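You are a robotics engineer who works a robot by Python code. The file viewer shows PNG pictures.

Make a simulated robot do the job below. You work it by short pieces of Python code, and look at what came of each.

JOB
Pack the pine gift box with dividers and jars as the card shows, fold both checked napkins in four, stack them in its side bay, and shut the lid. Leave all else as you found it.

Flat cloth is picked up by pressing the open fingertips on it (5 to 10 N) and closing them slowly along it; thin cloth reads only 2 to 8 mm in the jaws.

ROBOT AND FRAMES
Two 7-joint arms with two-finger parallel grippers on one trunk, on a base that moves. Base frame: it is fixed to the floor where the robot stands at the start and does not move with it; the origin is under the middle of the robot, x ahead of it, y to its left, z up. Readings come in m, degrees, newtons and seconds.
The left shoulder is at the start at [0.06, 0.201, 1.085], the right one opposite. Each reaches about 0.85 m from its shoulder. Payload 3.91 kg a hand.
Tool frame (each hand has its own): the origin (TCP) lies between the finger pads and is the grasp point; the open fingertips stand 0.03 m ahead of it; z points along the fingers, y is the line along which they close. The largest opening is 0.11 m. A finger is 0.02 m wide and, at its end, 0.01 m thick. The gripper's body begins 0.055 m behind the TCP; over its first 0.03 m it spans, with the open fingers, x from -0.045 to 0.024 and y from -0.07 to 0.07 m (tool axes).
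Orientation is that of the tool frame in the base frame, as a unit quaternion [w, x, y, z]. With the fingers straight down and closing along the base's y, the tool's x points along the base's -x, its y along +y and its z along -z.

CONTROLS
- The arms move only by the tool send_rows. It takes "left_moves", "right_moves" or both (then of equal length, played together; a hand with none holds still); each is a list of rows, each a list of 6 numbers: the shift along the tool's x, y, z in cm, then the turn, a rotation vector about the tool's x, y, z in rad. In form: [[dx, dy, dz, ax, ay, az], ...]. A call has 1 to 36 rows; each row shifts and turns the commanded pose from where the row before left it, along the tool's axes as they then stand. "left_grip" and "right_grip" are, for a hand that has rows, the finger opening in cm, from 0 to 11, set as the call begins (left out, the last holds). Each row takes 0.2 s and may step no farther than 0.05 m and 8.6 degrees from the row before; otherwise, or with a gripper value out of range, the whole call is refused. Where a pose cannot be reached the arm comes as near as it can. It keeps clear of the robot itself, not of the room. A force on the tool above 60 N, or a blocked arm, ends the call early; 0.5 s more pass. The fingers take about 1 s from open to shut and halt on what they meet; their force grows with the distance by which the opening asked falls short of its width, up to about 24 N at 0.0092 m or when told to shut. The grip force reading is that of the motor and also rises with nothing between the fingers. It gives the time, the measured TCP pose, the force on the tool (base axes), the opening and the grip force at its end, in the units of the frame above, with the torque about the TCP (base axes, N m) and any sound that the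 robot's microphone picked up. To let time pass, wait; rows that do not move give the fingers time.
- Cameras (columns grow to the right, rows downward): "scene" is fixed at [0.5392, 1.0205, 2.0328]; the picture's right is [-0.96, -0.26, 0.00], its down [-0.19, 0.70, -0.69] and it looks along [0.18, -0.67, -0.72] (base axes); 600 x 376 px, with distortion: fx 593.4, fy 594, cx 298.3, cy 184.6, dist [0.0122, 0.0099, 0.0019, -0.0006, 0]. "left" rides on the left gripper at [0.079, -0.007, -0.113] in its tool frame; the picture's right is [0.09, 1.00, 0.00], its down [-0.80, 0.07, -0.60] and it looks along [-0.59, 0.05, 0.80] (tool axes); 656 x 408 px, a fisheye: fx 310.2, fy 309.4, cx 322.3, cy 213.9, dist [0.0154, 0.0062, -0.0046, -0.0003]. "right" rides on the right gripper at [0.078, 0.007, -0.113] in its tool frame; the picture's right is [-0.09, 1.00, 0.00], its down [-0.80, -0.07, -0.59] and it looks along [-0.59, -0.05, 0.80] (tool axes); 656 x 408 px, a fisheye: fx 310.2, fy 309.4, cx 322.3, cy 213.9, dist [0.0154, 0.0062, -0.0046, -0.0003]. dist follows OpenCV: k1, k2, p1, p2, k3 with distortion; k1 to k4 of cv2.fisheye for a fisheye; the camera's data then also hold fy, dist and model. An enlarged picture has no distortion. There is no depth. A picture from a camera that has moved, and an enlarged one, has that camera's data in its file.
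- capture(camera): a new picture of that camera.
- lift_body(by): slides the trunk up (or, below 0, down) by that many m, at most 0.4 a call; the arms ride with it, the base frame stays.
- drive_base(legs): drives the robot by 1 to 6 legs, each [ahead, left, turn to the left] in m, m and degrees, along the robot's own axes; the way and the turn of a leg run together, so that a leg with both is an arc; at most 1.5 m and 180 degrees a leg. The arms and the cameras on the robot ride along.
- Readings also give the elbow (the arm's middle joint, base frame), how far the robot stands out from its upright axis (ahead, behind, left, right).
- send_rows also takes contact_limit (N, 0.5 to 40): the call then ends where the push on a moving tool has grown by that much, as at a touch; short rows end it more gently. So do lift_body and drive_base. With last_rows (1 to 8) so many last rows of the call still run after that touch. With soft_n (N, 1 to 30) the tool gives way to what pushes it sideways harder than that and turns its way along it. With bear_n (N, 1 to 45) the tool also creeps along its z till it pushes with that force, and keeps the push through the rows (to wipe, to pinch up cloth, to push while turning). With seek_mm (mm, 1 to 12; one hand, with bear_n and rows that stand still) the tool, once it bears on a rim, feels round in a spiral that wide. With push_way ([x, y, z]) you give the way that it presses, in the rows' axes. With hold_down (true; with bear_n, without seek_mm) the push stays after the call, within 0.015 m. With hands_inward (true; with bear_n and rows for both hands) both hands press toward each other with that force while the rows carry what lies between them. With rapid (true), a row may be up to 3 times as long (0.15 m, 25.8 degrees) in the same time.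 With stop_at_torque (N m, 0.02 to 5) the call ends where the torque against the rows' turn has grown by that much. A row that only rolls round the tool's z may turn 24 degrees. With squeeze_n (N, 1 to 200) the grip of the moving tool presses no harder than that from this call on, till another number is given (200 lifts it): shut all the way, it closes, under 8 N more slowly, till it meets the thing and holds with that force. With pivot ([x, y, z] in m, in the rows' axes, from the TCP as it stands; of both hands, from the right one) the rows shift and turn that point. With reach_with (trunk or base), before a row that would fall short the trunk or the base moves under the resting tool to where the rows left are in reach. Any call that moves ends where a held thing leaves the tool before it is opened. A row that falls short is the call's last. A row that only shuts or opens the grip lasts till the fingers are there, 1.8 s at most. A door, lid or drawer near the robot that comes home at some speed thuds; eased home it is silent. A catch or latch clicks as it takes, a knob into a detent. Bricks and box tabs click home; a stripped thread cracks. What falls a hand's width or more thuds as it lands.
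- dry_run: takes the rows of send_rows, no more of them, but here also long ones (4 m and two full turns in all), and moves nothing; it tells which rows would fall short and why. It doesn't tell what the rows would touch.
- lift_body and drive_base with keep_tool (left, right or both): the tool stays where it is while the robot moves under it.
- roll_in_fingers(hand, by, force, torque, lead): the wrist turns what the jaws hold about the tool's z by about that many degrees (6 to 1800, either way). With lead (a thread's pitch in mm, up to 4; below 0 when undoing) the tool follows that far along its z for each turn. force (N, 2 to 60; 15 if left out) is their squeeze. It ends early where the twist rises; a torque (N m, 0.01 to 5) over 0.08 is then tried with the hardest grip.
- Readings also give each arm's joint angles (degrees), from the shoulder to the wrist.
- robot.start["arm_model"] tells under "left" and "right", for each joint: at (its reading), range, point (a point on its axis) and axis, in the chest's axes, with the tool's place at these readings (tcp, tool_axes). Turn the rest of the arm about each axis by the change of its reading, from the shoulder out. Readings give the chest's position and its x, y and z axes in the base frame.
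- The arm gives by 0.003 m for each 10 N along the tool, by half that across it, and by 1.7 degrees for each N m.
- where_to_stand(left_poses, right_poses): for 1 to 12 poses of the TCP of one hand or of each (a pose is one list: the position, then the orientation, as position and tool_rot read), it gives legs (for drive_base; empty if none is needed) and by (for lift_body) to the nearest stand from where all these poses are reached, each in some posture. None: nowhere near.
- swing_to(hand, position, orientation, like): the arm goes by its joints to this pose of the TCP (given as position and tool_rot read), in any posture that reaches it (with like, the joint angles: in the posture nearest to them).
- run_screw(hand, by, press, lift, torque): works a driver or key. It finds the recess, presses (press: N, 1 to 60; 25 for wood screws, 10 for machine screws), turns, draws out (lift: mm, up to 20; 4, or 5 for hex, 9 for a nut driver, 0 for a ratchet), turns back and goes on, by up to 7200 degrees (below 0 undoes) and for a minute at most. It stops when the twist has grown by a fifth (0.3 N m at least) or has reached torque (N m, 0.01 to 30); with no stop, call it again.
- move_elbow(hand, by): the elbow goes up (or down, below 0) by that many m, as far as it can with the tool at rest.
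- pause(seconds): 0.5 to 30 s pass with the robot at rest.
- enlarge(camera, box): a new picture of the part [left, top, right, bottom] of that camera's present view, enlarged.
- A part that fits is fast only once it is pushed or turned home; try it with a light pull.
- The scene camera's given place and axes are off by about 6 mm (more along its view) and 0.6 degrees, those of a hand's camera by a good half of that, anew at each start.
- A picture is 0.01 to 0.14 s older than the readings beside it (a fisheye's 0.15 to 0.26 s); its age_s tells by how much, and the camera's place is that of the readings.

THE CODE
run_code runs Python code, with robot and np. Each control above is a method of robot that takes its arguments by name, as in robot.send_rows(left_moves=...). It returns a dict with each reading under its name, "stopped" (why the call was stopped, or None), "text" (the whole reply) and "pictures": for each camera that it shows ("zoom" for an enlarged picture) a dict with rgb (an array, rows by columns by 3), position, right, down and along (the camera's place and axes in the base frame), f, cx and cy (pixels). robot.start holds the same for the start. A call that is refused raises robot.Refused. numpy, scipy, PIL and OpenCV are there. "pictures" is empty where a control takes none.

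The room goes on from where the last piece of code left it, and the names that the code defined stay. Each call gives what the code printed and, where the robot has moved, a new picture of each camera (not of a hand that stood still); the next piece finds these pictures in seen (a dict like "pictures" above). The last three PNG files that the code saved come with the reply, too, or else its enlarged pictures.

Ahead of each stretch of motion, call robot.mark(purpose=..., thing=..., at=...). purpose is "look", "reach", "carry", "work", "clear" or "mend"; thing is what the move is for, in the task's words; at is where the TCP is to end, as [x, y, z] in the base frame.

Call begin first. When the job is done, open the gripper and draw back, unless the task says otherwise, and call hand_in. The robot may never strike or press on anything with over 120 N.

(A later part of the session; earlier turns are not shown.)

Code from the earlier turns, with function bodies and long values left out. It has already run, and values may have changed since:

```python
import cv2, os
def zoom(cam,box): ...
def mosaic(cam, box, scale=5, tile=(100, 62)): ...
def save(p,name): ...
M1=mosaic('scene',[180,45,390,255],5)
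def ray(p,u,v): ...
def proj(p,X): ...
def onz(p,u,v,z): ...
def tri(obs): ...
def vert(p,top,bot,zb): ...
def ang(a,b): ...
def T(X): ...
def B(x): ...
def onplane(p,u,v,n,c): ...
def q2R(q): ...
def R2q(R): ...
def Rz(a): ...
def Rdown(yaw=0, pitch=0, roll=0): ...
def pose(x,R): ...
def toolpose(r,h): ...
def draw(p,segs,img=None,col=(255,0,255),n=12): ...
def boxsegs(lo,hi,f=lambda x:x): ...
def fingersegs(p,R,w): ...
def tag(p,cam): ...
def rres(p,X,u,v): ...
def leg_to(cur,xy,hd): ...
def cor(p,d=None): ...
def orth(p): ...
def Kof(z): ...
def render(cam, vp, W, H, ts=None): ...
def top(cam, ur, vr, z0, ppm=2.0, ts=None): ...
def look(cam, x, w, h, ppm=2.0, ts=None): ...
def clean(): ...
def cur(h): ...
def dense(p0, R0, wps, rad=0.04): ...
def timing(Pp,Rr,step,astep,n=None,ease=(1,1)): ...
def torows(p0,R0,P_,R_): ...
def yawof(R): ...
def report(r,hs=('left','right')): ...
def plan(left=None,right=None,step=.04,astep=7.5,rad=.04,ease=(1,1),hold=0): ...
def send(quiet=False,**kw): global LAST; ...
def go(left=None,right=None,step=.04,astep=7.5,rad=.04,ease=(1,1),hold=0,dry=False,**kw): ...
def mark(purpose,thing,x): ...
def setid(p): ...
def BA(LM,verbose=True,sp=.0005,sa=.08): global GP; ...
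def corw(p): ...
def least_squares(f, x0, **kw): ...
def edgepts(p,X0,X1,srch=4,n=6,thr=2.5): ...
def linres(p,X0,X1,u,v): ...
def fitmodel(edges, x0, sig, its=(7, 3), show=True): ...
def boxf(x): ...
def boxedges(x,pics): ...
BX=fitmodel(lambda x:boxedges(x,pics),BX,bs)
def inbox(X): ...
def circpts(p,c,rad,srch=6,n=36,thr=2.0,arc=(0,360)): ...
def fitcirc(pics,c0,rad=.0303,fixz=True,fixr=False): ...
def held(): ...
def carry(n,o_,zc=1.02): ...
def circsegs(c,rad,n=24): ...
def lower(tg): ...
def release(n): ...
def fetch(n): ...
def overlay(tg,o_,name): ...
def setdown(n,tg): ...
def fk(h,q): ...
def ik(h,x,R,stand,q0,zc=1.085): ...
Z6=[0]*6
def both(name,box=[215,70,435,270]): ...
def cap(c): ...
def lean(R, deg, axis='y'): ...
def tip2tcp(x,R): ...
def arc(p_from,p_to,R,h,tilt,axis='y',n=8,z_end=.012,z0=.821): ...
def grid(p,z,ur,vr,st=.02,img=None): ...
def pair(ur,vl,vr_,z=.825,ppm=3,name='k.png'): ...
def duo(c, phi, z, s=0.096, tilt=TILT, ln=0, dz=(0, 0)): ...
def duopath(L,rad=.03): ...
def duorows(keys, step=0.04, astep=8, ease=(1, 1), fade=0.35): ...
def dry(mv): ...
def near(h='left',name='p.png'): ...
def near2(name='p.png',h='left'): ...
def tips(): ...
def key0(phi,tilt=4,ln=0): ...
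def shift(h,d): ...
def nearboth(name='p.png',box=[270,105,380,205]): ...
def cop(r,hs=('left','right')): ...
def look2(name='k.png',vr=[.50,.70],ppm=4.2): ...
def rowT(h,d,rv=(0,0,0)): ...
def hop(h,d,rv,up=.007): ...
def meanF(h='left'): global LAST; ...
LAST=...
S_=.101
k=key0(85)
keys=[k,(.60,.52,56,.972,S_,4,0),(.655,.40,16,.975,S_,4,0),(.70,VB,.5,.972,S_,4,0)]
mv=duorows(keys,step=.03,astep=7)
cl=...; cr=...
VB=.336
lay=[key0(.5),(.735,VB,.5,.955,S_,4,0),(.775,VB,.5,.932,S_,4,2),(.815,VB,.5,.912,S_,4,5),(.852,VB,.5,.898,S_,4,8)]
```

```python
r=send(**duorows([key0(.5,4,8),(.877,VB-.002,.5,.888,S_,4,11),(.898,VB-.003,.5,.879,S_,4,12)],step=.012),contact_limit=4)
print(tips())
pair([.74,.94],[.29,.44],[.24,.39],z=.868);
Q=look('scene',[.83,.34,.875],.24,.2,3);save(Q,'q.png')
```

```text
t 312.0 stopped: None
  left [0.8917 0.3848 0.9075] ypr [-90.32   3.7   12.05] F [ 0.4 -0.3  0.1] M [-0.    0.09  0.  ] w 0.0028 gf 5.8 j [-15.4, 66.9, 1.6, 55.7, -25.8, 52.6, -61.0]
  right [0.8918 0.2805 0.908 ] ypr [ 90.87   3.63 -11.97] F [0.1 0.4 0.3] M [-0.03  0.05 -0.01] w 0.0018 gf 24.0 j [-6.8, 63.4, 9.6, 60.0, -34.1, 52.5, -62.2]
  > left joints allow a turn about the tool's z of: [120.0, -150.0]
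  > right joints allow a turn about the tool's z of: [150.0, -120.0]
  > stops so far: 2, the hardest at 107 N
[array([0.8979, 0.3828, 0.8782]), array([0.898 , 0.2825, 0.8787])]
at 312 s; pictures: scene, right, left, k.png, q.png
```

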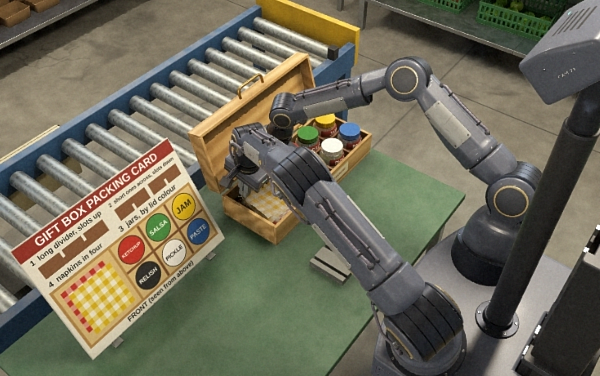

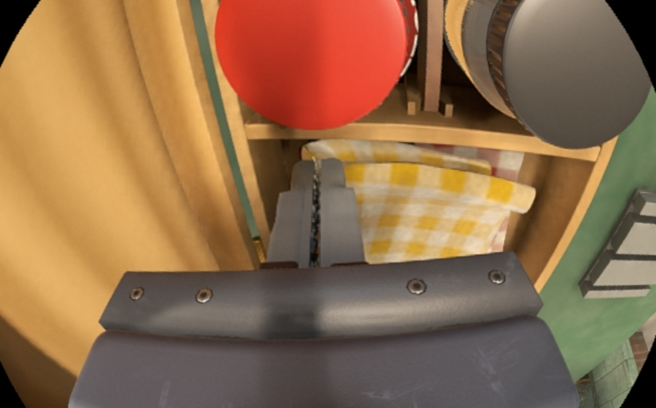

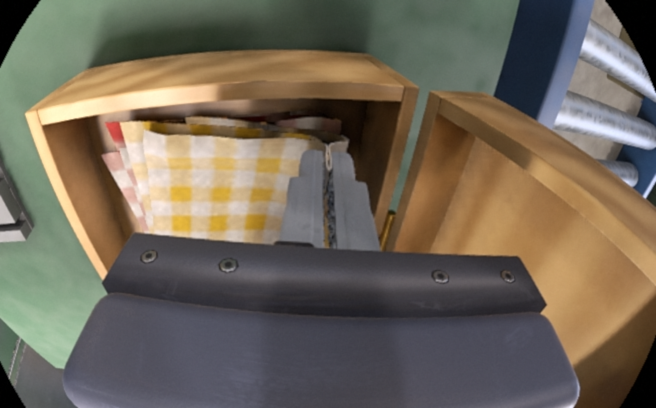

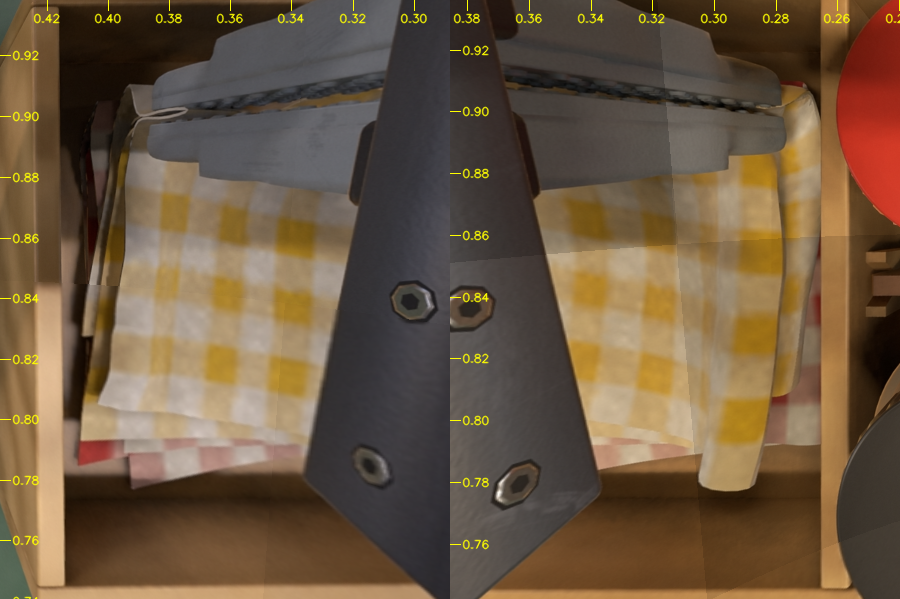

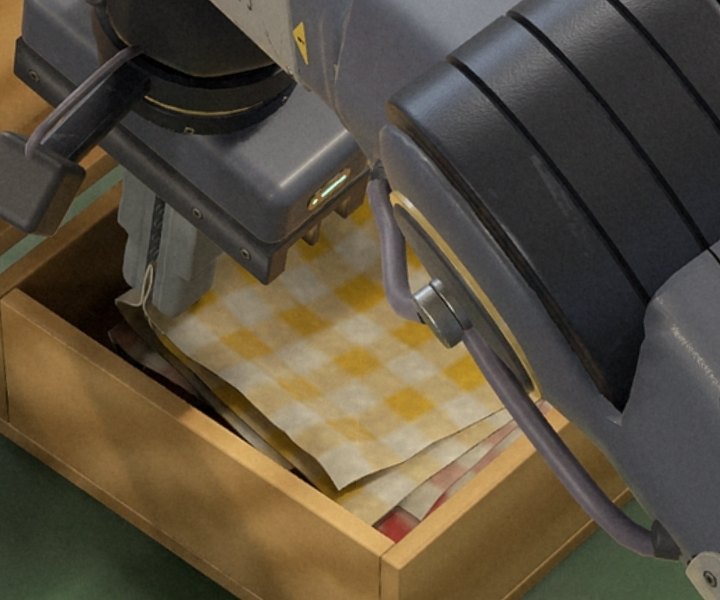

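```python
print(tips())
print(LAST['text'][:1500])
pair([.74,.95],[.245,.44],[.24,.435],z=.865,ppm=2.8)
```

```text
[array([0.8979, 0.3828, 0.8782]), array([0.898 , 0.2825, 0.8787])]
t: 312.0
left_position: [0.9708, 0.0261, 0.9075]
left_tool_rot: [0.105, 0.823, 0.558, 0.032]
left_ft_force: [0.3, -0.4, 0.1]
left_ft_torque: [0.03, 0.08, 0.0]
left_gripper_width: 0.0028
left_gripper_force: 5.8
left_joint angles: [-15.4, 66.9, 1.6, 55.7, -25.8, 52.6, -61.0]
left_elbow: [0.748, 0.27, 1.241]
right_position: [0.9322, -0.0707, 0.908]
right_tool_rot: [0.085, -0.561, 0.821, -0.068]
right_ft_force: [0.2, 0.3, 0.3]
right_ft_torque: [-0.01, 0.06, -0.01]
right_gripper_width: 0.0018
right_gripper_force: 24.0
right_joint angles: [-6.8, 63.4, 9.6, 60.0, -34.1, 52.5, -62.2]
right_elbow: [0.603, -0.091, 1.243]
left joints allow a turn about the tool's z of: [120.0, -150.0]
right joints allow a turn about the tool's z of: [150.0, -120.0]
trunk travel left (down, up): [-0.532, 0.058]
robot x, y, heading: [0.3528, 0.2484, -21.9]
stands out: [0.7, 0.29, 0.29, 0.29]
chest position: [0.3545, 0.2456, 1.088]
chest axes: [[0.9276, -0.3735, -0.0032], [0.3735, 0.9276, 0.0002], [0.0029, -0.0014, 1.0]]
stops so far: 2, the hardest at 107 N
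at 312 s; pictures: k.png
```

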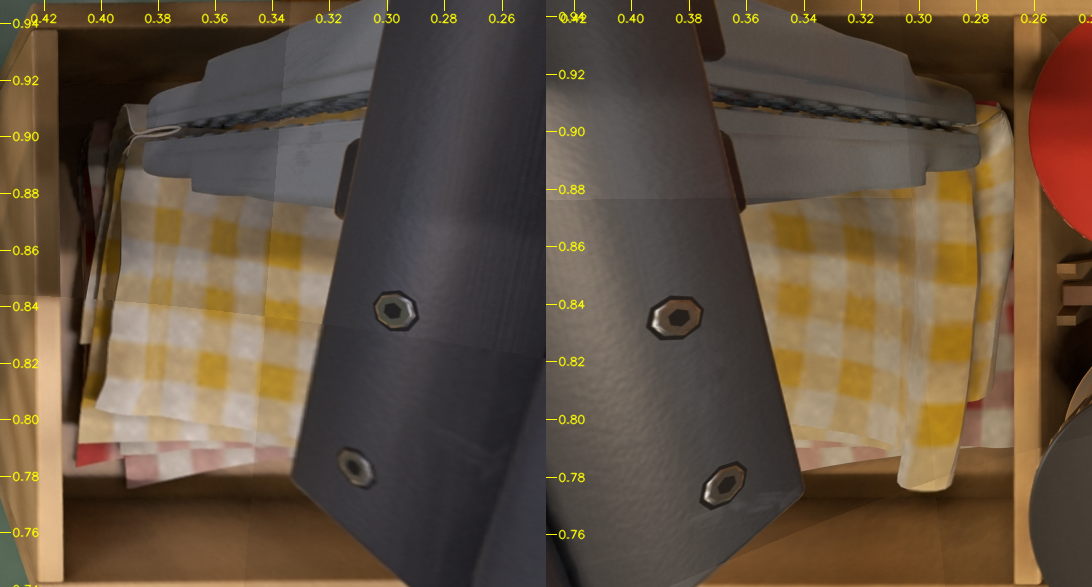

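```python
v=0.3327
mark('carry','yellow checked napkin',[.899,v,.90])
r=send(**duorows([key0(.5,4,12),(.899,v,.5,.870,S_,4,12)],step=.006),contact_limit=4)
print(tips())
z=(tips()[0][2]+tips()[1][2])/2
mark('clear','yellow checked napkin',[.845,v,1.0])
send(left_moves=[Z6],right_moves=[Z6],left_grip=1.6,right_grip=1.6)
send(**duorows([key0(.5,4,12),(.902,v,.5,z+.012,S_,4,12),(.895,v,.5,z+.045,S_,4,10),(.845,v,.5,.975,.10,4,4)],step=.025))
print(tips())
pair([.74,.95],[.245,.44],[.24,.435],z=.87,ppm=2.8)
```

```text
t 312.8 stopped: None
  left [0.8927 0.3857 0.9   ] ypr [-90.33   3.76  12.15] F [ 0.4 -0.1  0.4] M [-0.04  0.05 -0.01] w 0.0028 gf 6.0 j [-15.1, 67.6, 1.5, 55.6, -25.9, 51.8, -61.1]
  right [0.8932 0.2799 0.8998] ypr [ 91.39   3.89 -12.34] F [0.1 0.1 0.5] M [0.02 0.04 0.  ] w 0.0018 gf 24.0 j [-6.3, 64.1, 9.7, 60.1, -34.3, 51.2, -62.8]
  > left joints allow a turn about the tool's z of: [120.0, -150.0]
  > right joints allow a turn about the tool's z of: [150.0, -120.0]
  > stops so far: 2, the hardest at 107 N
[array([0.899 , 0.3837, 0.8707]), array([0.8996, 0.2821, 0.8706])]
t 313.6 stopped: None
  left [0.8923 0.386  0.9001] ypr [-90.31   4.15  12.31] F [ 0.2 -0.1  0.1] M [0.01 0.03 0.  ] w 0.0158 gf 0.0 j [-14.9, 67.3, 1.6, 56.2, -25.8, 51.1, -61.1]
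  right [0.8928 0.2798 0.8988] ypr [ 91.38   3.86 -12.19] F [ 0.2 -0.   0.3] M [ 0.01  0.04 -0.01] w 0.0157 gf 0.1 j [-6.2, 64.2, 9.7, 60.1, -34.3, 51.1, -62.8]
  > left joints allow a turn about the tool's z of: [120.0, -150.0]
  > right joints allow a turn about the tool's z of: [150.0, -120.0]
  > stops so far: 2, the hardest at 107 N
t 315.7 stopped: None
  left [0.843  0.3844 1.0054] ypr [-89.87   3.88   3.88] F [-0.1 -0.1  0.2] M [ 0.02 -0.    0.  ] w 0.0158 gf 0.0 j [-17.9, 56.2, 4.5, 58.0, -21.8, 69.2, -61.4]
  right [0.844  0.28   1.0053] ypr [90.82  4.11 -3.94] F [ 0.2 -0.   0.3] M [-0.01  0.03 -0.01] w 0.0158 gf 0.1 j [-7.7, 53.0, 14.9, 62.1, -30.3, 69.5, -62.9]
  > left joints allow a turn about the tool's z of: [120.0, -150.0]
  > right joints allow a turn about the tool's z of: [150.0, -120.0]
  > stops so far: 2, the hardest at 107 N
[array([0.8451, 0.3823, 0.9755]), array([0.846 , 0.2821, 0.9754])]
at 316 s; pictures: scene, right, left, k.png
```

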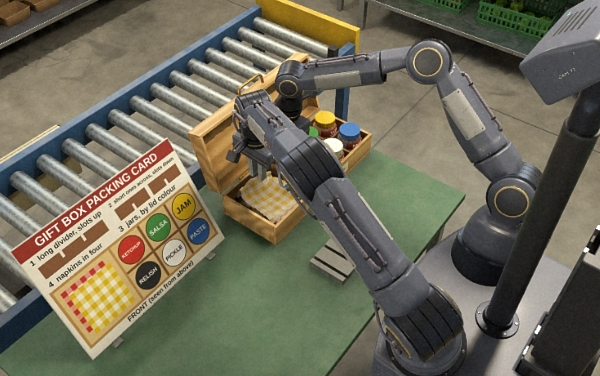

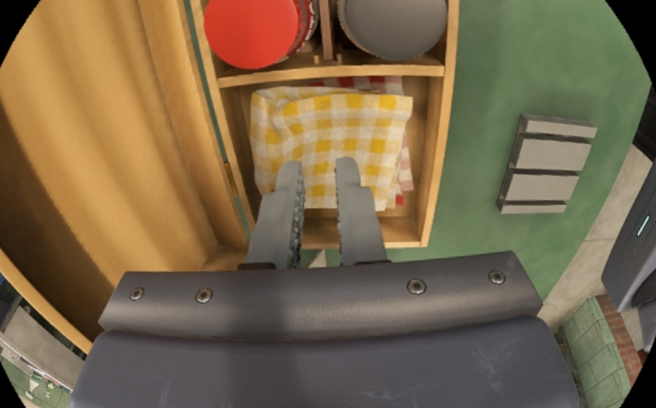

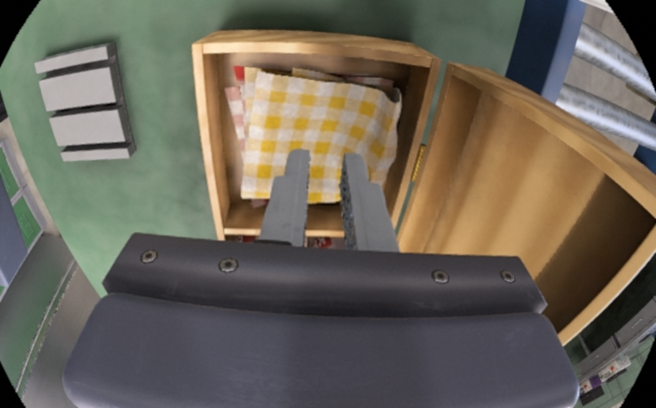

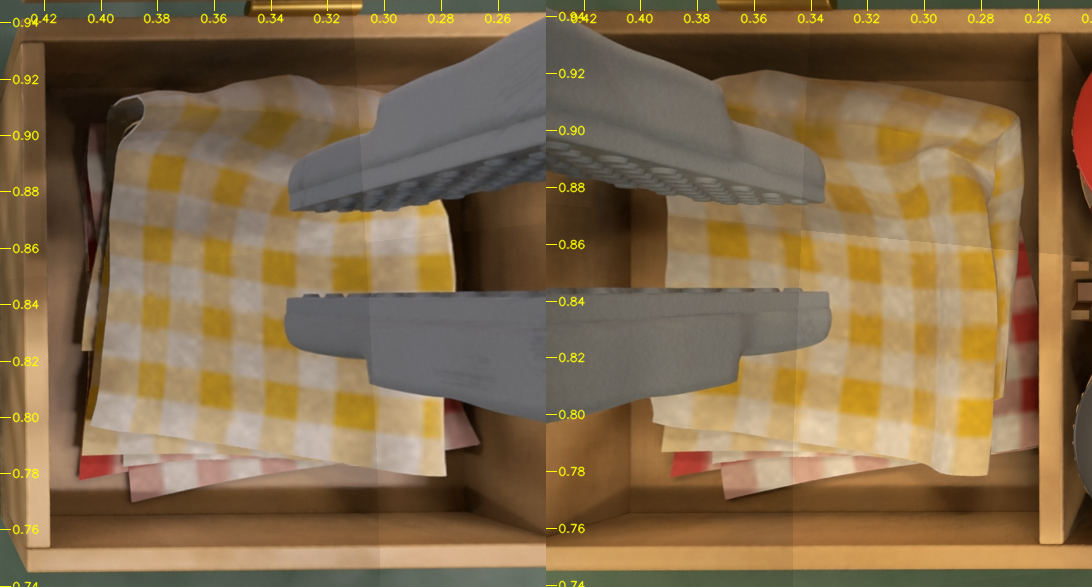

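```python
a=look('scene',[.845,.335,.87],.26,.22,ppm=3.0);save(a['rgb'] if isinstance(a,dict) else a,'a.png')
b=look('scene',[1.0,.21,1.08],.3,.22,ppm=3.0);save(b['rgb'] if isinstance(b,dict) else b,'b.png')
save(M1['rgb'],'m1.png')
```

```text
at 316 s; pictures: a.png, b.png, m1.png
```

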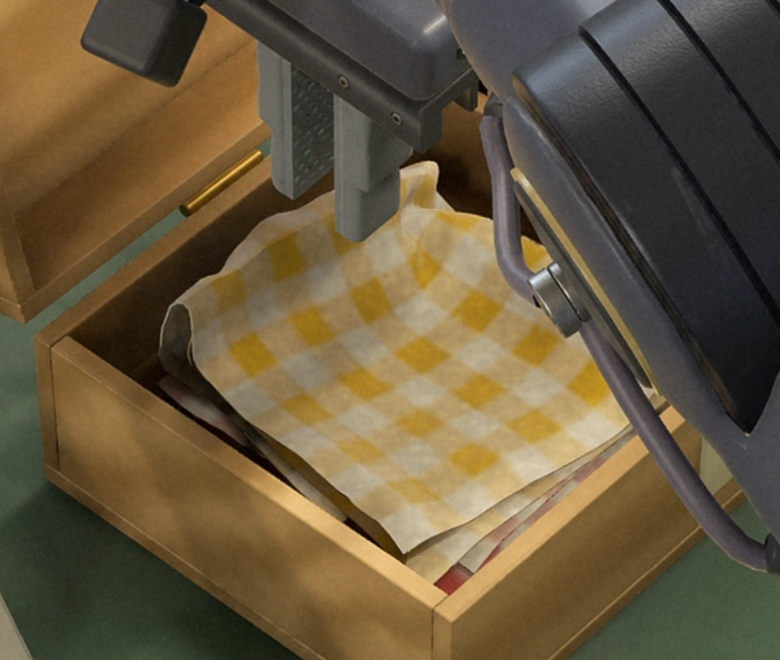

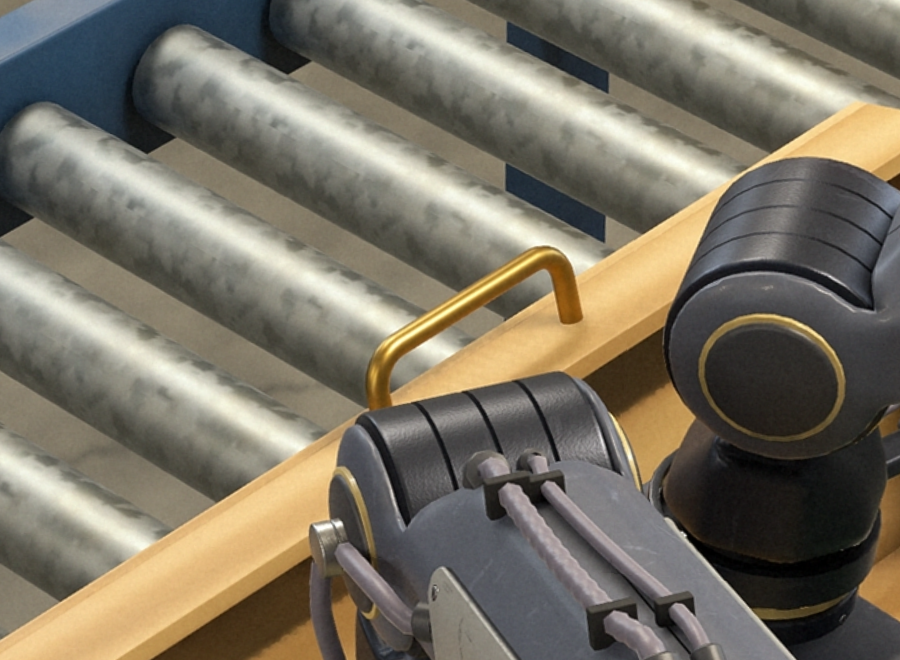

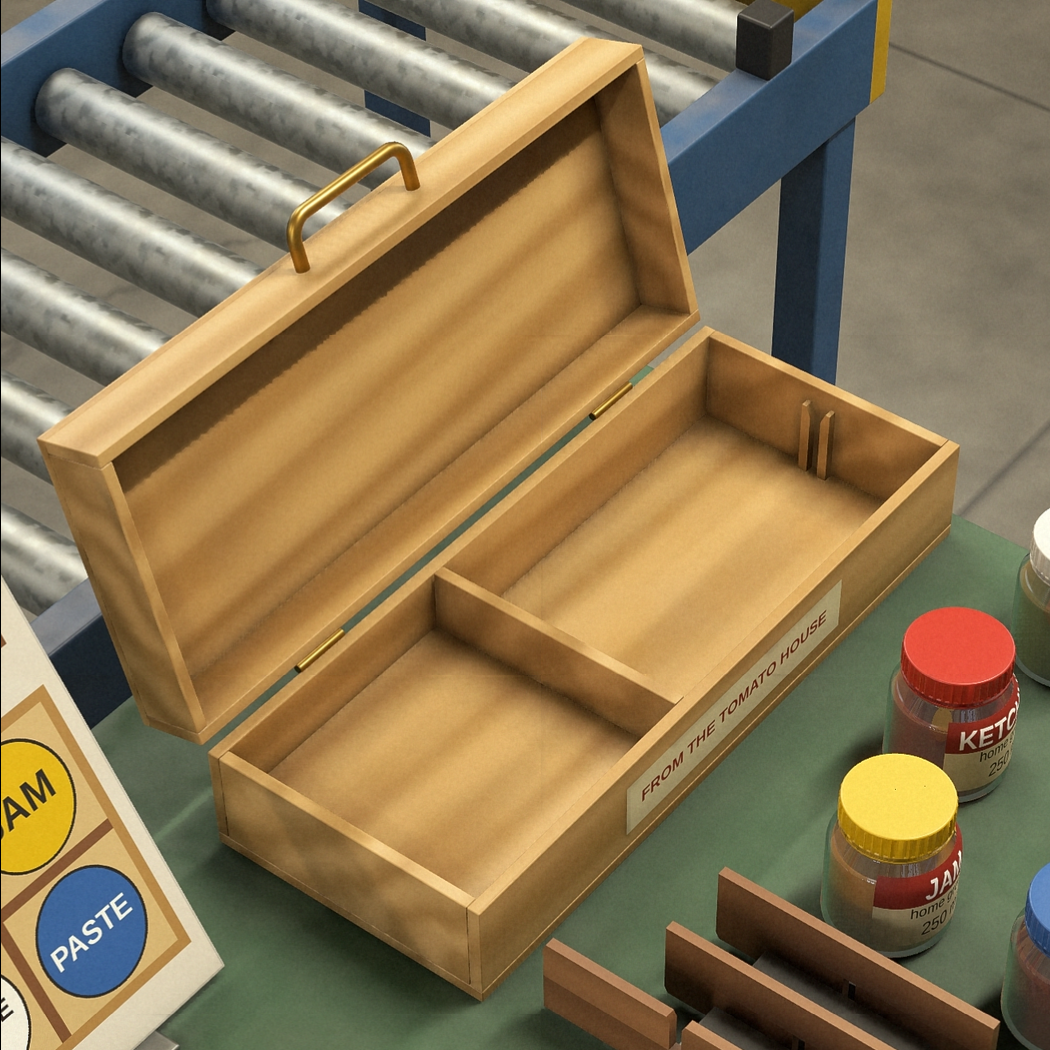

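```python
print(BX)
L=top('left',[.74,.95],[.245,.44],.87,4.0);Rr=top('right',[.74,.95],[.24,.435],.87,4.0)
save(L,'l.png');save(Rr,'r.png')
# lid crops of M1
im=M1['rgb']
def crop(c,w=60,k=6):
    x,y=c;x0=max(0,x-w);y0=max(0,y-w)
    o=cv2.resize(im[y0:y0+2*w,x0:x0+2*w],None,fx=k/2,fy=k/2,interpolation=cv2.INTER_CUBIC)
    for t in range(0,2*w,20):
        cv2.putText(o,str(x0+t),(int(t*k/2),10),0,.35,(0,255,255),1);cv2.line(o,(int((t+.5)*k/2),12),(int((t+.5)*k/2),18),(0,255,255))
        cv2.putText(o,str(y0+t),(0,int(t*k/2)+4),0,.35,(0,255,255),1);cv2.line(o,(26,int((t+.5)*k/2)),(32,int((t+.5)*k/2)),(0,255,255))
    return o
cs=[(80,450),(190,730),(320,650),(610,60),(690,320),(612,400),(300,240),(400,170),(480,920)]
save(np.vstack([np.hstack([crop(c) for c in cs[i:i+3]]) for i in (0,3,6)]),'c.png')
```

```text
[0.8457 0.1226 0.0091 0.1661 0.2517 0.1681 0.0076 0.8878]
at 316 s; pictures: l.png, r.png, c.png
```

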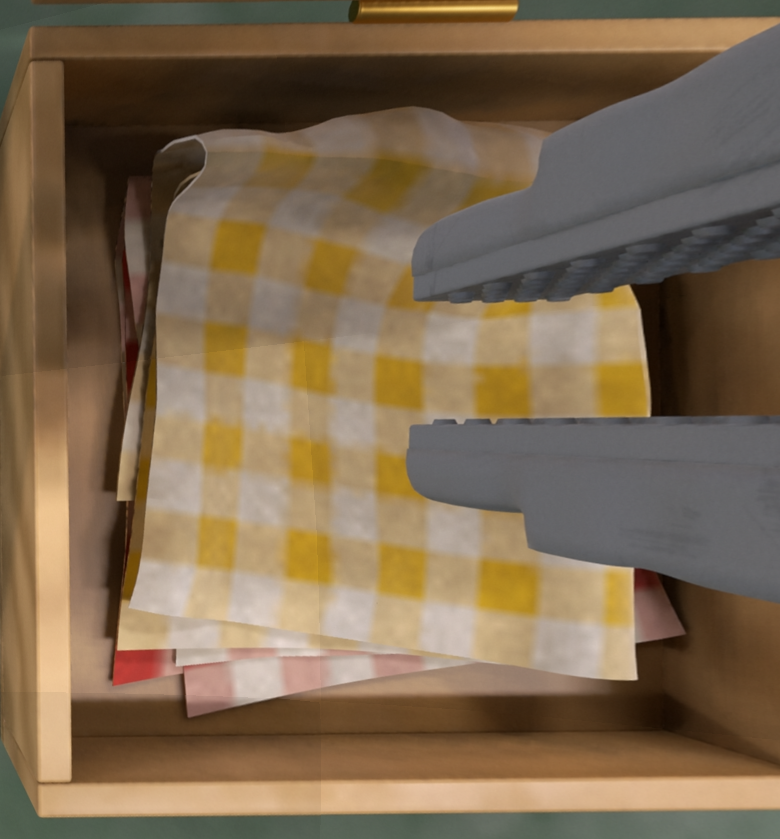

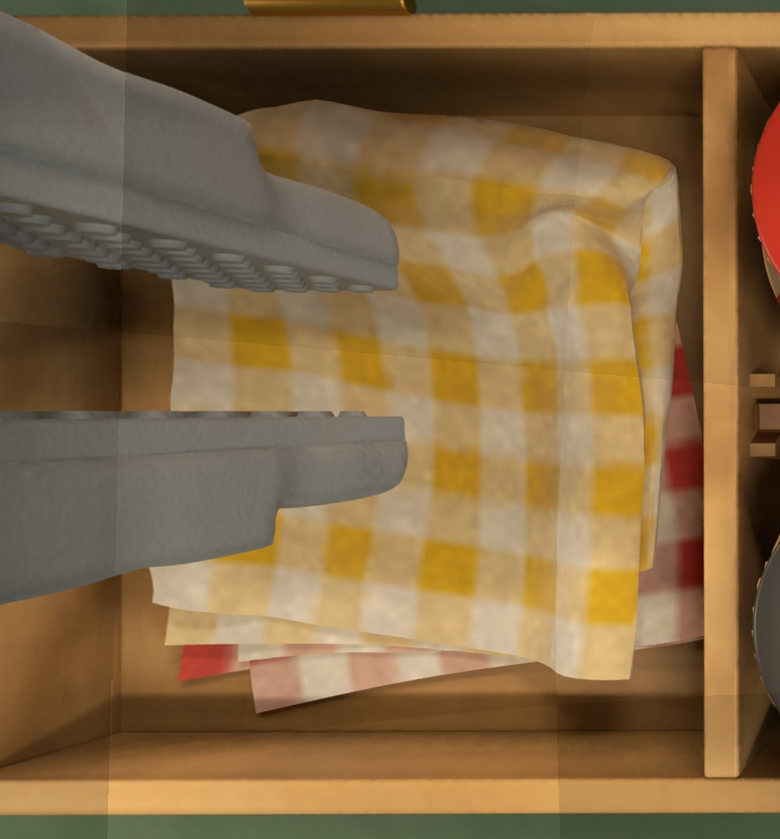

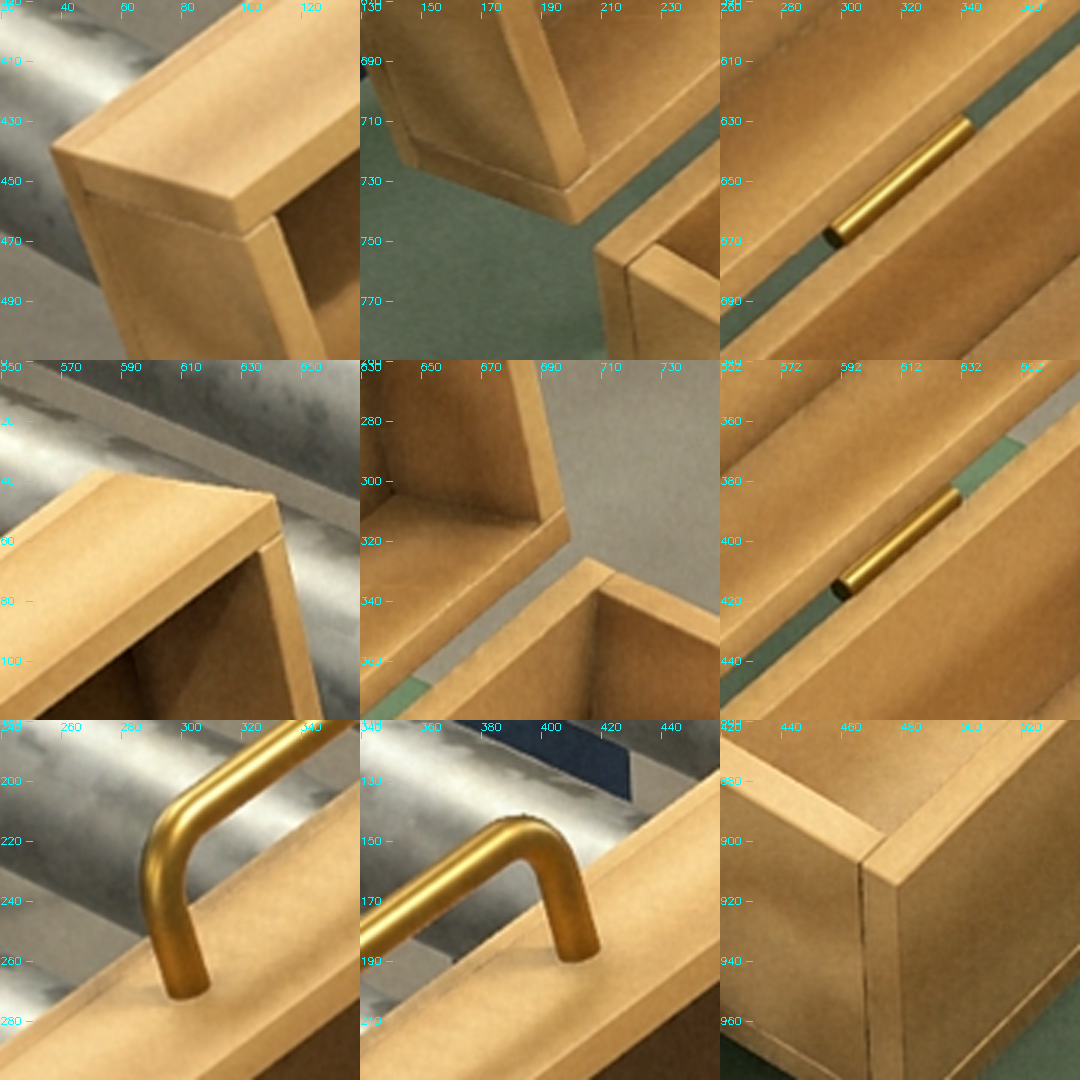

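```python
cL,cR,cA=cor(L),cor(Rr),cor(a)
def t3(*obs):
    X,e=tri(obs);return T(X).round(4),e
print('near right corner',t3((cL,637,680),(cR,630,679)))
print('near left top corner',t3((cL,129,607),(cR,153,602),(cA,405,554)))
print('2nd left corner',t3((cL,117,649),(cR,165,644)))
print('red corner',t3((cL,113,685),(cR,180,680)), t3((cL,189,717),(cR,256,713)))
print('far right',t3((cR,672,165),(cA,433,163)))
print('loop left top',t3((cL,205,145),(cA,181,303)))
print('far bump',t3((cL,415,107),(cR,315,100)))
from scipy.optimize import least_squares
cM=cor(M1)
def px(c,i,j,x,y): return (max(0,c[0]-60)+(x-360*i+.5)/3-.5, max(0,c[1]-60)+(y-360*j+.5)/3-.5)
P={'ltopout':px(cs[0],0,0,51,148),'lfront':px(cs[0],0,0,232,199),'lback':px(cs[1],1,0,578,224),'lbacktop':px(cs[1],1,0,404,163),
'boxbl':px(cs[1],1,0,595,246),'h1a':px(cs[2],2,0,833,238),'rfront':px(cs[3],0,1,276,495),'rtopout':px(cs[3],0,1,98,469),'rback':px(cs[4],1,1,571,539),'boxbr':px(cs[4],1,1,587,557),'h2a':px(cs[5],2,1,841,590),
'foot1':px(cs[6],0,2,189,989),'foot2':px(cs[7],1,2,578,951),'boxfl':px(cs[8],2,2,897,886),
'leg1':px(cs[6],0,2,165,905),'leg2':px(cs[7],1,2,560,880),'bar1':px(cs[6],0,2,250,765),'bar2':px(cs[7],1,2,420,899)}
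for k in ['boxbl','boxbr','boxfl']:
    print(k,T(onz(cM,*P[k],.8878)).round(4))
```

```text
near right corner (array([0.7789, 0.2772, 0.8685]), [0.0004, 0.0004])
near left top corner (array([0.7965, 0.4022, 0.8609]), [0.0007, 0.0001, 0.0008])
2nd left corner (array([0.7845, 0.4035, 0.8555]), [0.0003, 0.0003])
red corner (array([0.7741, 0.4034, 0.8507]), [0.0003, 0.0003]) (array([0.7655, 0.3831, 0.8507]), [0.0003, 0.0003])
far right (array([0.907 , 0.2685, 0.8652]), [0.0006, 0.0006])
loop left top (array([0.9035, 0.3935, 0.8945]), [0.0006, 0.0006])
far bump (array([0.9142, 0.3428, 0.8881]), [0.0004, 0.0004])
boxbl [0.9338 0.432  0.8878]
boxbr [ 0.9367 -0.0093  0.8878]
boxfl [0.7523 0.4308 0.8878]
at 316 s; pictures: none, as the robot has not moved
```

```python
q1=look('scene',[.885,.395,.875],.11,.09,ppm=6.0)
q2=look('left',[.885,.395,.875],.11,.09,ppm=6.0)
q3=look('right',[.885,.29,.875],.11,.09,ppm=6.0)
q4=look('scene',[.885,.30,.875],.11,.09,ppm=6.0)
g=lambda p:(255*(p['rgb']/255.)**.7).astype(np.uint8)
save(np.vstack([np.hstack([g(q1),g(q2)]),np.hstack([g(q4),g(q3)])]),'a.png')
```

```text
at 316 s; pictures: a.png
```

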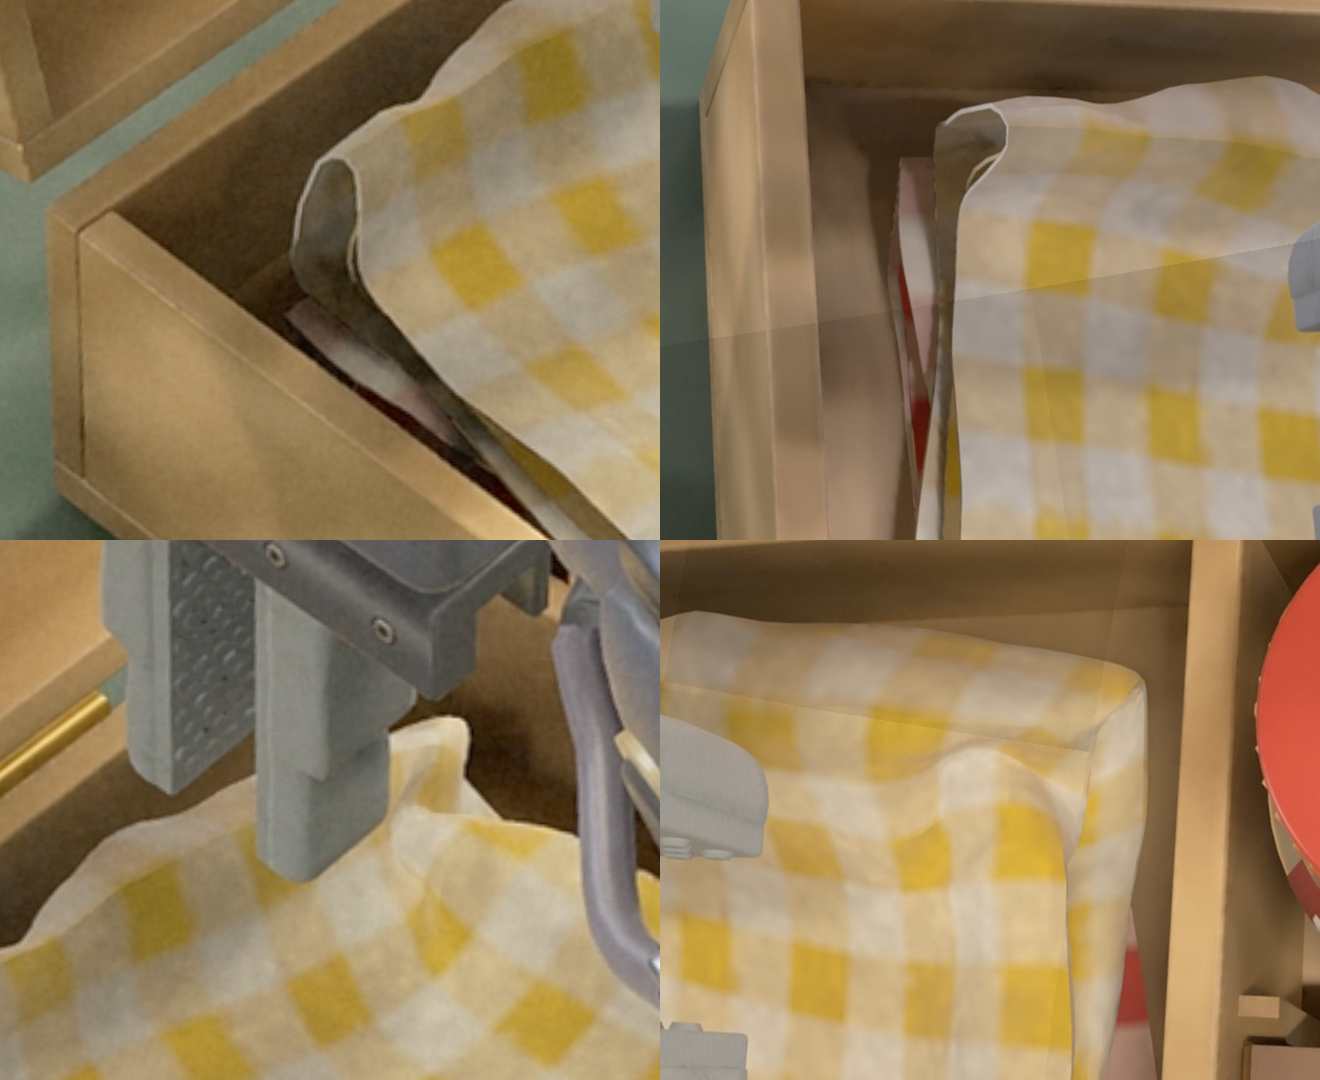

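```python
yb=0.0068 # box yaw from its three rim corners
yb=BX[2]
eu=np.array([np.cos(yb),np.sin(yb),0]);ev=np.array([-np.sin(yb),np.cos(yb),0])
def onv(p,uv,vv,u0=.935):
    n=B(ev);c=(np.array([u0,vv,0])@ev)
    return T(onplane(p,uv[0],uv[1],n,c))
Q={}
for k in ['ltopout','lfront','lback','lbacktop']:
    Q[k]=onv(cM,P[k],.432);print(k,Q[k].round(4))
for k in ['rtopout','rfront','rback']:
    Q[k]=onv(cM,P[k],-.0093);print(k,Q[k].round(4))
for s_ in 'lr':
    d=Q[s_+'front']-Q[s_+'back'];print(s_,np.linalg.norm(d),np.degrees(np.arctan2(d[2],-d@eu)))
    d=Q[s_+'topout']-Q[s_+'front'];print(s_,np.linalg.norm(d),np.degrees(np.arctan2(d[2],-d@eu)))
# hinge from the two hand cameras
print('hinge left end',t3((cL,352,10),(cR,247,3)),'right end',t3((cL,517,8),(cR,412,3)))
hl=look('left',[.94,.33,.89],.08,.05,ppm=7);hr=look('right',[.94,.33,.89],.08,.05,ppm=7)
save(np.hstack([hl['rgb'],hr['rgb']]),'a.png')
for k in ['h1a','h2a']:
    for z_ in (.886,.888,.890): print(k,z_,T(onz(cM,*P[k],z_)).round(4))
```

```text
ltopout [1.0271 0.4328 1.0541]
lfront [0.9839 0.4324 1.0661]
lback [0.9374 0.432  0.891 ]
lbacktop [0.9806 0.4324 0.8787]
rtopout [ 1.0295 -0.0084  1.055 ]
rfront [ 0.9871 -0.0088  1.0663]
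rback [ 0.9407 -0.0092  0.8905]
l 0.18112186541771427 104.88243756087508
l 0.04475688013454025 -164.5219065497178
r 0.1817924769389046 104.77551781174516
r 0.04390604304490722 -165.07401325992453
hinge left end (array([0.9358, 0.3577, 0.8891]), [0.0003, 0.0003]) right end (array([0.936 , 0.3203, 0.8892]), [0.0002, 0.0002])
h1a 0.886 [0.9386 0.3571 0.886 ]
h1a 0.888 [0.9372 0.3585 0.888 ]
h1a 0.89 [0.9358 0.3599 0.89  ]
h2a 0.886 [0.9406 0.097  0.886 ]
h2a 0.888 [0.9392 0.0989 0.888 ]
h2a 0.89 [0.9378 0.1007 0.89  ]
at 316 s; pictures: a.png
```

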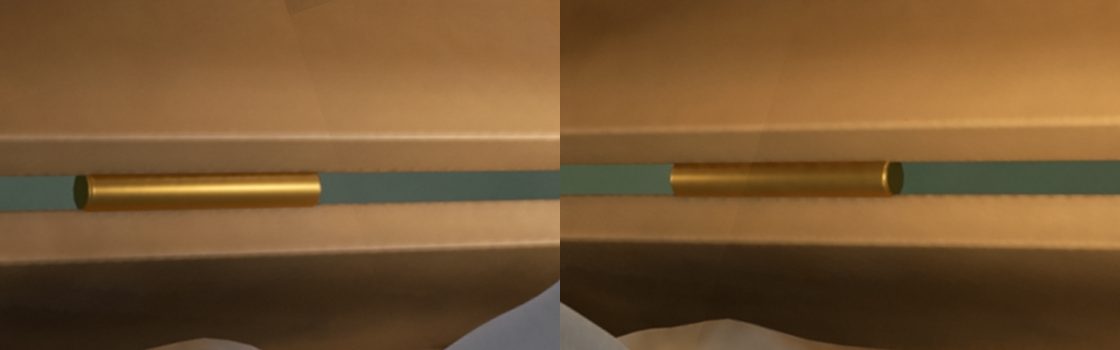

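```python
HG=np.array([.9372,.211,.888])
def lidax(th):
    t=np.radians(th);return -eu*np.cos(t)+np.array([0,0,1])*np.sin(t), eu*np.sin(t)+np.array([0,0,1])*np.cos(t)
def lidpt(th,r,d,w=0):
    a_,b_=lidax(th);return HG+a_*r+b_*d+ev*w
def inlid(x,th=105):
    a_,b_=lidax(th);d=x-HG;return np.array([d@a_,d@b_,d@ev]).round(4)
for k in Q: print(k,inlid(Q[k]))
ar,ad=lidax(105)
F={}
for k in ['foot1','foot2']:
    F[k]=T(onplane(cM,*P[k],B(ar),lidpt(105,.1845,0)@ar));print(k,F[k].round(4),inlid(F[k]))
dd=np.mean([inlid(F[k])[1] for k in F])
for k in ['leg1','leg2','bar1','bar2']:
    F[k]=T(onplane(cM,*P[k],B(ad),lidpt(105,0,dd)@ad));print(k,F[k].round(4),inlid(F[k]))
print(np.linalg.norm(B(F['bar1'])-cM['position']),cM['f'])
print(robot.start['arm_model']['right'])
print(cur('right'),cur('left'))
```

```text
ltopout [0.1842 0.0458 0.221 ]
lfront [0.1846 0.001  0.221 ]
lback [0.0035 0.0014 0.221 ]
lbacktop [0.0028 0.0462 0.221 ]
rtopout [ 0.1847  0.044  -0.2203]
rfront [ 0.1846  0.0001 -0.2203]
rback [ 0.0028  0.0009 -0.2203]
foot1 [1.0079 0.2566 1.0599] [0.1845 0.0242 0.0449]
foot2 [1.0092 0.1665 1.0598] [ 0.1845  0.0247 -0.0451]
leg1 [1.0124 0.2561 1.0758] [0.2009 0.0244 0.0444]
leg2 [1.0127 0.1664 1.0737] [ 0.1988  0.0244 -0.0453]
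bar1 [1.0159 0.2287 1.0879] [0.2135 0.0244 0.017 ]
bar2 [1.016  0.1996 1.0872] [ 0.2128  0.0244 -0.0121]
1.5772054913334979 2967.0
{'at': [-22.42, 15.98, 2.75, 115.07, -21.94, 59.73, 38.1], 'range': [[-129.0, 129.0], [-84.0, 118.0], [-147.0, 147.0], [2.0, 152.0], [-164.0, 164.0], [-115.0, 115.0], [-172.0, 172.0]], 'point': [[0.0587, -0.1464, -0.1509], [0.0585, -0.2016, 0.0003], [0.0841, -0.2251, 0.0955], [0.144, -0.2798, 0.3178], [0.212, -0.2266, 0.2675], [0.3563, -0.1136, 0.1608], [0.3564, -0.1135, 0.0908]], 'axis': [[0.0013, 0.3431, -0.9393], [-0.3819, 0.8683, 0.3166], [0.2531, -0.2312, 0.9394], [-0.4241, 0.8462, 0.3226], [0.6804, 0.5328, -0.5032], [-0.6168, 0.7872, -0.0004], [0.0011, 0.0004, -1.0]], 'slides': [False, False, False, False, False, False, False], 'tcp': [0.3565, -0.1135, -0.0442], 'tool_axes': [[-1.0, 0.0003, -0.0011], [0.0003, 1.0, 0.0004], [0.0011, 0.0004, -1.0]]}
(array([0.844 , 0.28  , 1.0053]), array([[-0.3572, -0.9297,  0.0897],
       [-0.9313,  0.3618,  0.0422],
       [-0.0717, -0.0685, -0.9951]])) (array([0.843 , 0.3844, 1.0054]), array([[ 0.3684,  0.9289,  0.0379],
       [ 0.9272, -0.3642, -0.0877],
       [-0.0677,  0.0675, -0.9954]]))
at 316 s; pictures: none, as the robot has not moved
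```

```python
c1=cor(q1)
pts=[(470,415),(400,345),(358,280),(357,200),(340,158),(315,168),(296,215),(292,265),(320,305),(380,355),(470,440)]
X=np.array([onv(c1,p_,.3955,.9) for p_ in pts]);print(X.round(4)); print(np.cumsum(np.linalg.norm(np.diff(X,axis=0),axis=1)).round(4))
RB,DB=.213,.0244
def Rlid(l): return lean(Rdown(90+np.degrees(yb)),l)
def lidpose(th,l,back=0):
    R_=Rlid(l);return lidpt(th,RB,DB)-(.016+back)*T(R_[:,2]),R_
for l0,l1 in [(35,50),(32,55)]:
    w=[lidpose(105,l0,.05),lidpose(105,l0)]+[lidpose(th,l0+(l1-l0)*(105-th)/105) for th in np.linspace(105,0,8)[1:]]
    p0,R0=cur('right')
    rows=torows(p0,R0,np.array([x[0] for x in w]),np.array([x[1] for x in w]))
    print(l0,l1,robot.dry_run(right_moves=rows)['text'])
```

```text
[[0.8715 0.3952 0.8581]
 [0.8881 0.3954 0.8624]
 [0.898  0.3955 0.8706]
 [0.8983 0.3955 0.8897]
 [0.9023 0.3955 0.8968]
 [0.9082 0.3956 0.8899]
 [0.9128 0.3956 0.8751]
 [0.9138 0.3956 0.8621]
 [0.9071 0.3956 0.8575]
 [0.8928 0.3954 0.8563]
 [0.8714 0.3952 0.852 ]]
[0.0171 0.03   0.0491 0.0572 0.0662 0.0817 0.0947 0.1029 0.1173 0.139 ]
35 50 every row is in reach
32 55 every row is in reach
at 316 s; pictures: scene
```

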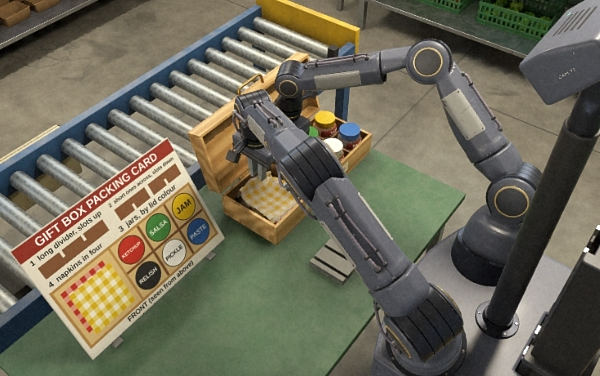

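```python
RLp=lean(Rdown(-90,2),12)
print(T(RLp[:,2]).round(3),T(cur('left')[1][:,2]).round(3))
pre=lidpose(105,35,.05)
wl=[(tip2tcp([.868,.376,.93],RLp),RLp),(tip2tcp([.882,.372,.897],RLp),RLp)]
wr=[(tip2tcp([.875,.235,1.08],Rlid(18)),Rlid(18),.06),(tip2tcp([.93,.2115,1.135],Rlid(30)),Rlid(30)),pre]
mv=plan(left=wl,right=wr,step=.04)
r=robot.dry_run(**mv);print(len(mv['left_moves']),r['text'])
if 'every row is in reach' in r['text']:
    mark('reach','fold of the yellow checked napkin',wl[-1][0])
    send(**mv,left_grip=0.2,right_grip=2.4)
    w2=[(tip2tcp([.891,.372,.881],RLp),RLp,.008),(tip2tcp([.904,.372,.864],RLp),RLp)]
    mark('work','fold of the yellow checked napkin',w2[-1][0])
    go(left=w2,step=.008,contact_limit=3)
    print(tips())
    q1=look('scene',[.875,.35,.875],.2,.16,ppm=3.5);q2=top('left',[.76,.94],[.27,.44],.87,3.11)
    n=min(len(q1['rgb']),len(q2['rgb']));save(np.hstack([g(q1)[:n],g(q2)[:n]]),'a.png')
```

```text
[ 0.208 -0.035 -0.978] [ 0.068 -0.067 -0.995]
8 every row is in reach
t 317.9 stopped: None
  left [0.8756 0.3733 0.9259] ypr [-90.46   2.11  11.58] F [0.1 0.1 0.3] M [-0.02  0.02 -0.02] w 0.0 gf 18.8 j [-18.1, 64.3, 1.2, 58.6, -26.8, 54.2, -58.3]
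  right [0.9781 0.2113 1.1415] ypr [ 90.61  -0.22 -35.14] F [ 0.4 -0.   0.1] M [-0.01  0.05 -0.01] w 0.0238 gf 0.2 j [-8.5, 51.9, 12.0, 41.9, -39.5, 58.7, -71.5]
  > left joints allow a turn about the tool's z of: [120.0, -260.0]
  > right joints allow a turn about the tool's z of: [260.0, -100.0]
  > stops so far: 2, the hardest at 107 N
t 319.9 stopped: None
  left [0.8983 0.3726 0.8939] ypr [-90.53   1.79  11.94] F [-0.1  0.2  0.2] M [-0.03  0.02 -0.02] w 0.0 gf 18.7 j [-16.7, 70.8, 1.1, 51.1, -27.0, 54.5, -60.1]
  > left joints allow a turn about the tool's z of: [120.0, -260.0]
  > stops so far: 2, the hardest at 107 N
[array([0.9045, 0.3717, 0.8646]), array([0.9954, 0.2113, 1.1167])]
at 320 s; pictures: scene, right, left, a.png
```

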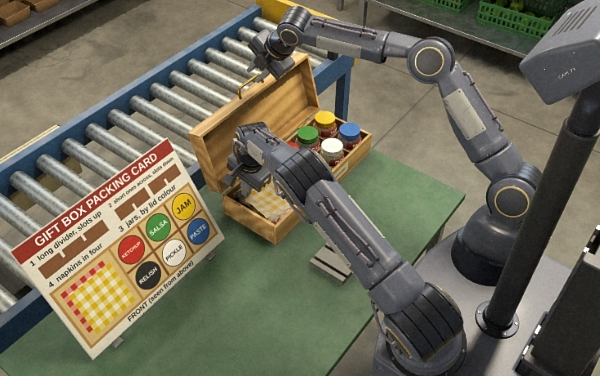

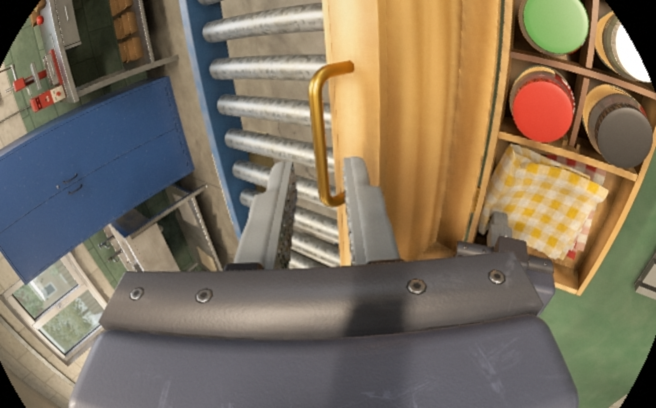

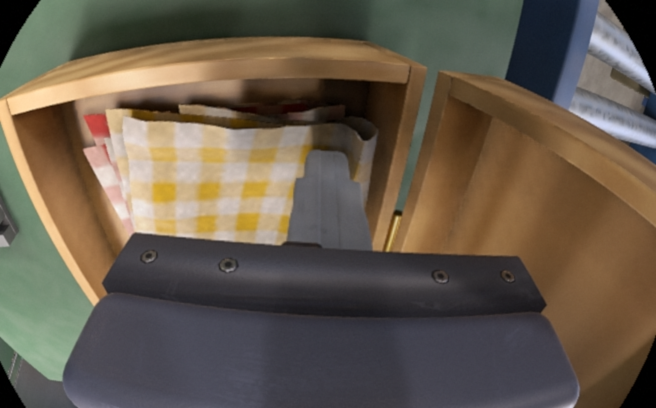

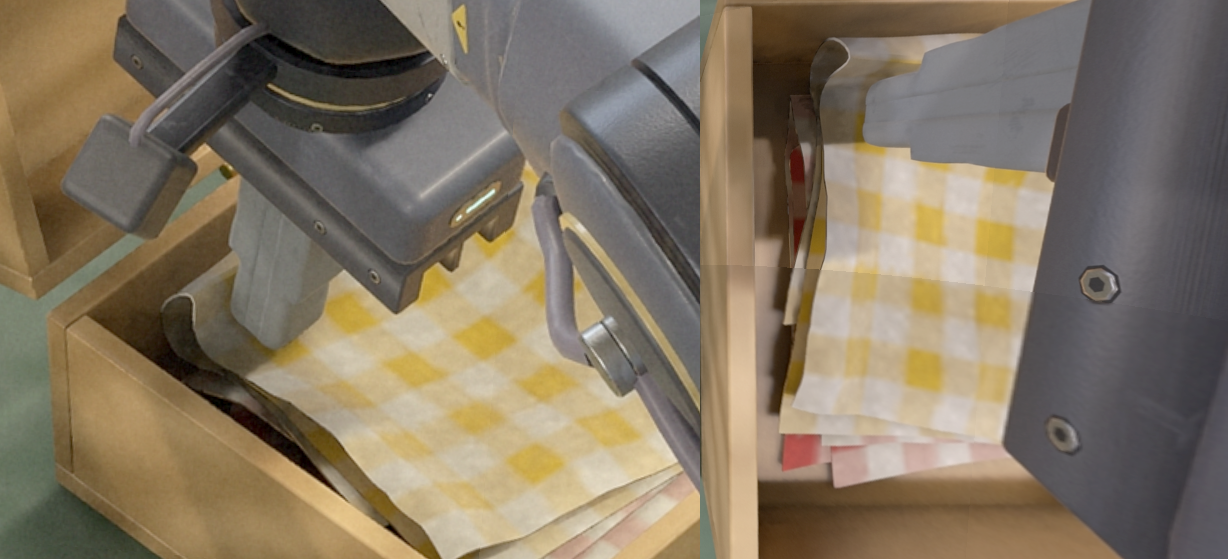

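```python
L=top('left',[.76,.94],[.29,.44],.865,4.0);Rr=top('right',[.76,.94],[.24,.435],.865,4.0)
save(np.hstack([grid(L,.865,[.76,.94],[.29,.44]),grid(Rr,.865,[.76,.94],[.24,.435])]),'k.png')
q1=look('scene',[.86,.39,.87],.17,.12,ppm=5.5);save(g(q1),'a.png')
```

```text
at 320 s; pictures: k.png, a.png
```

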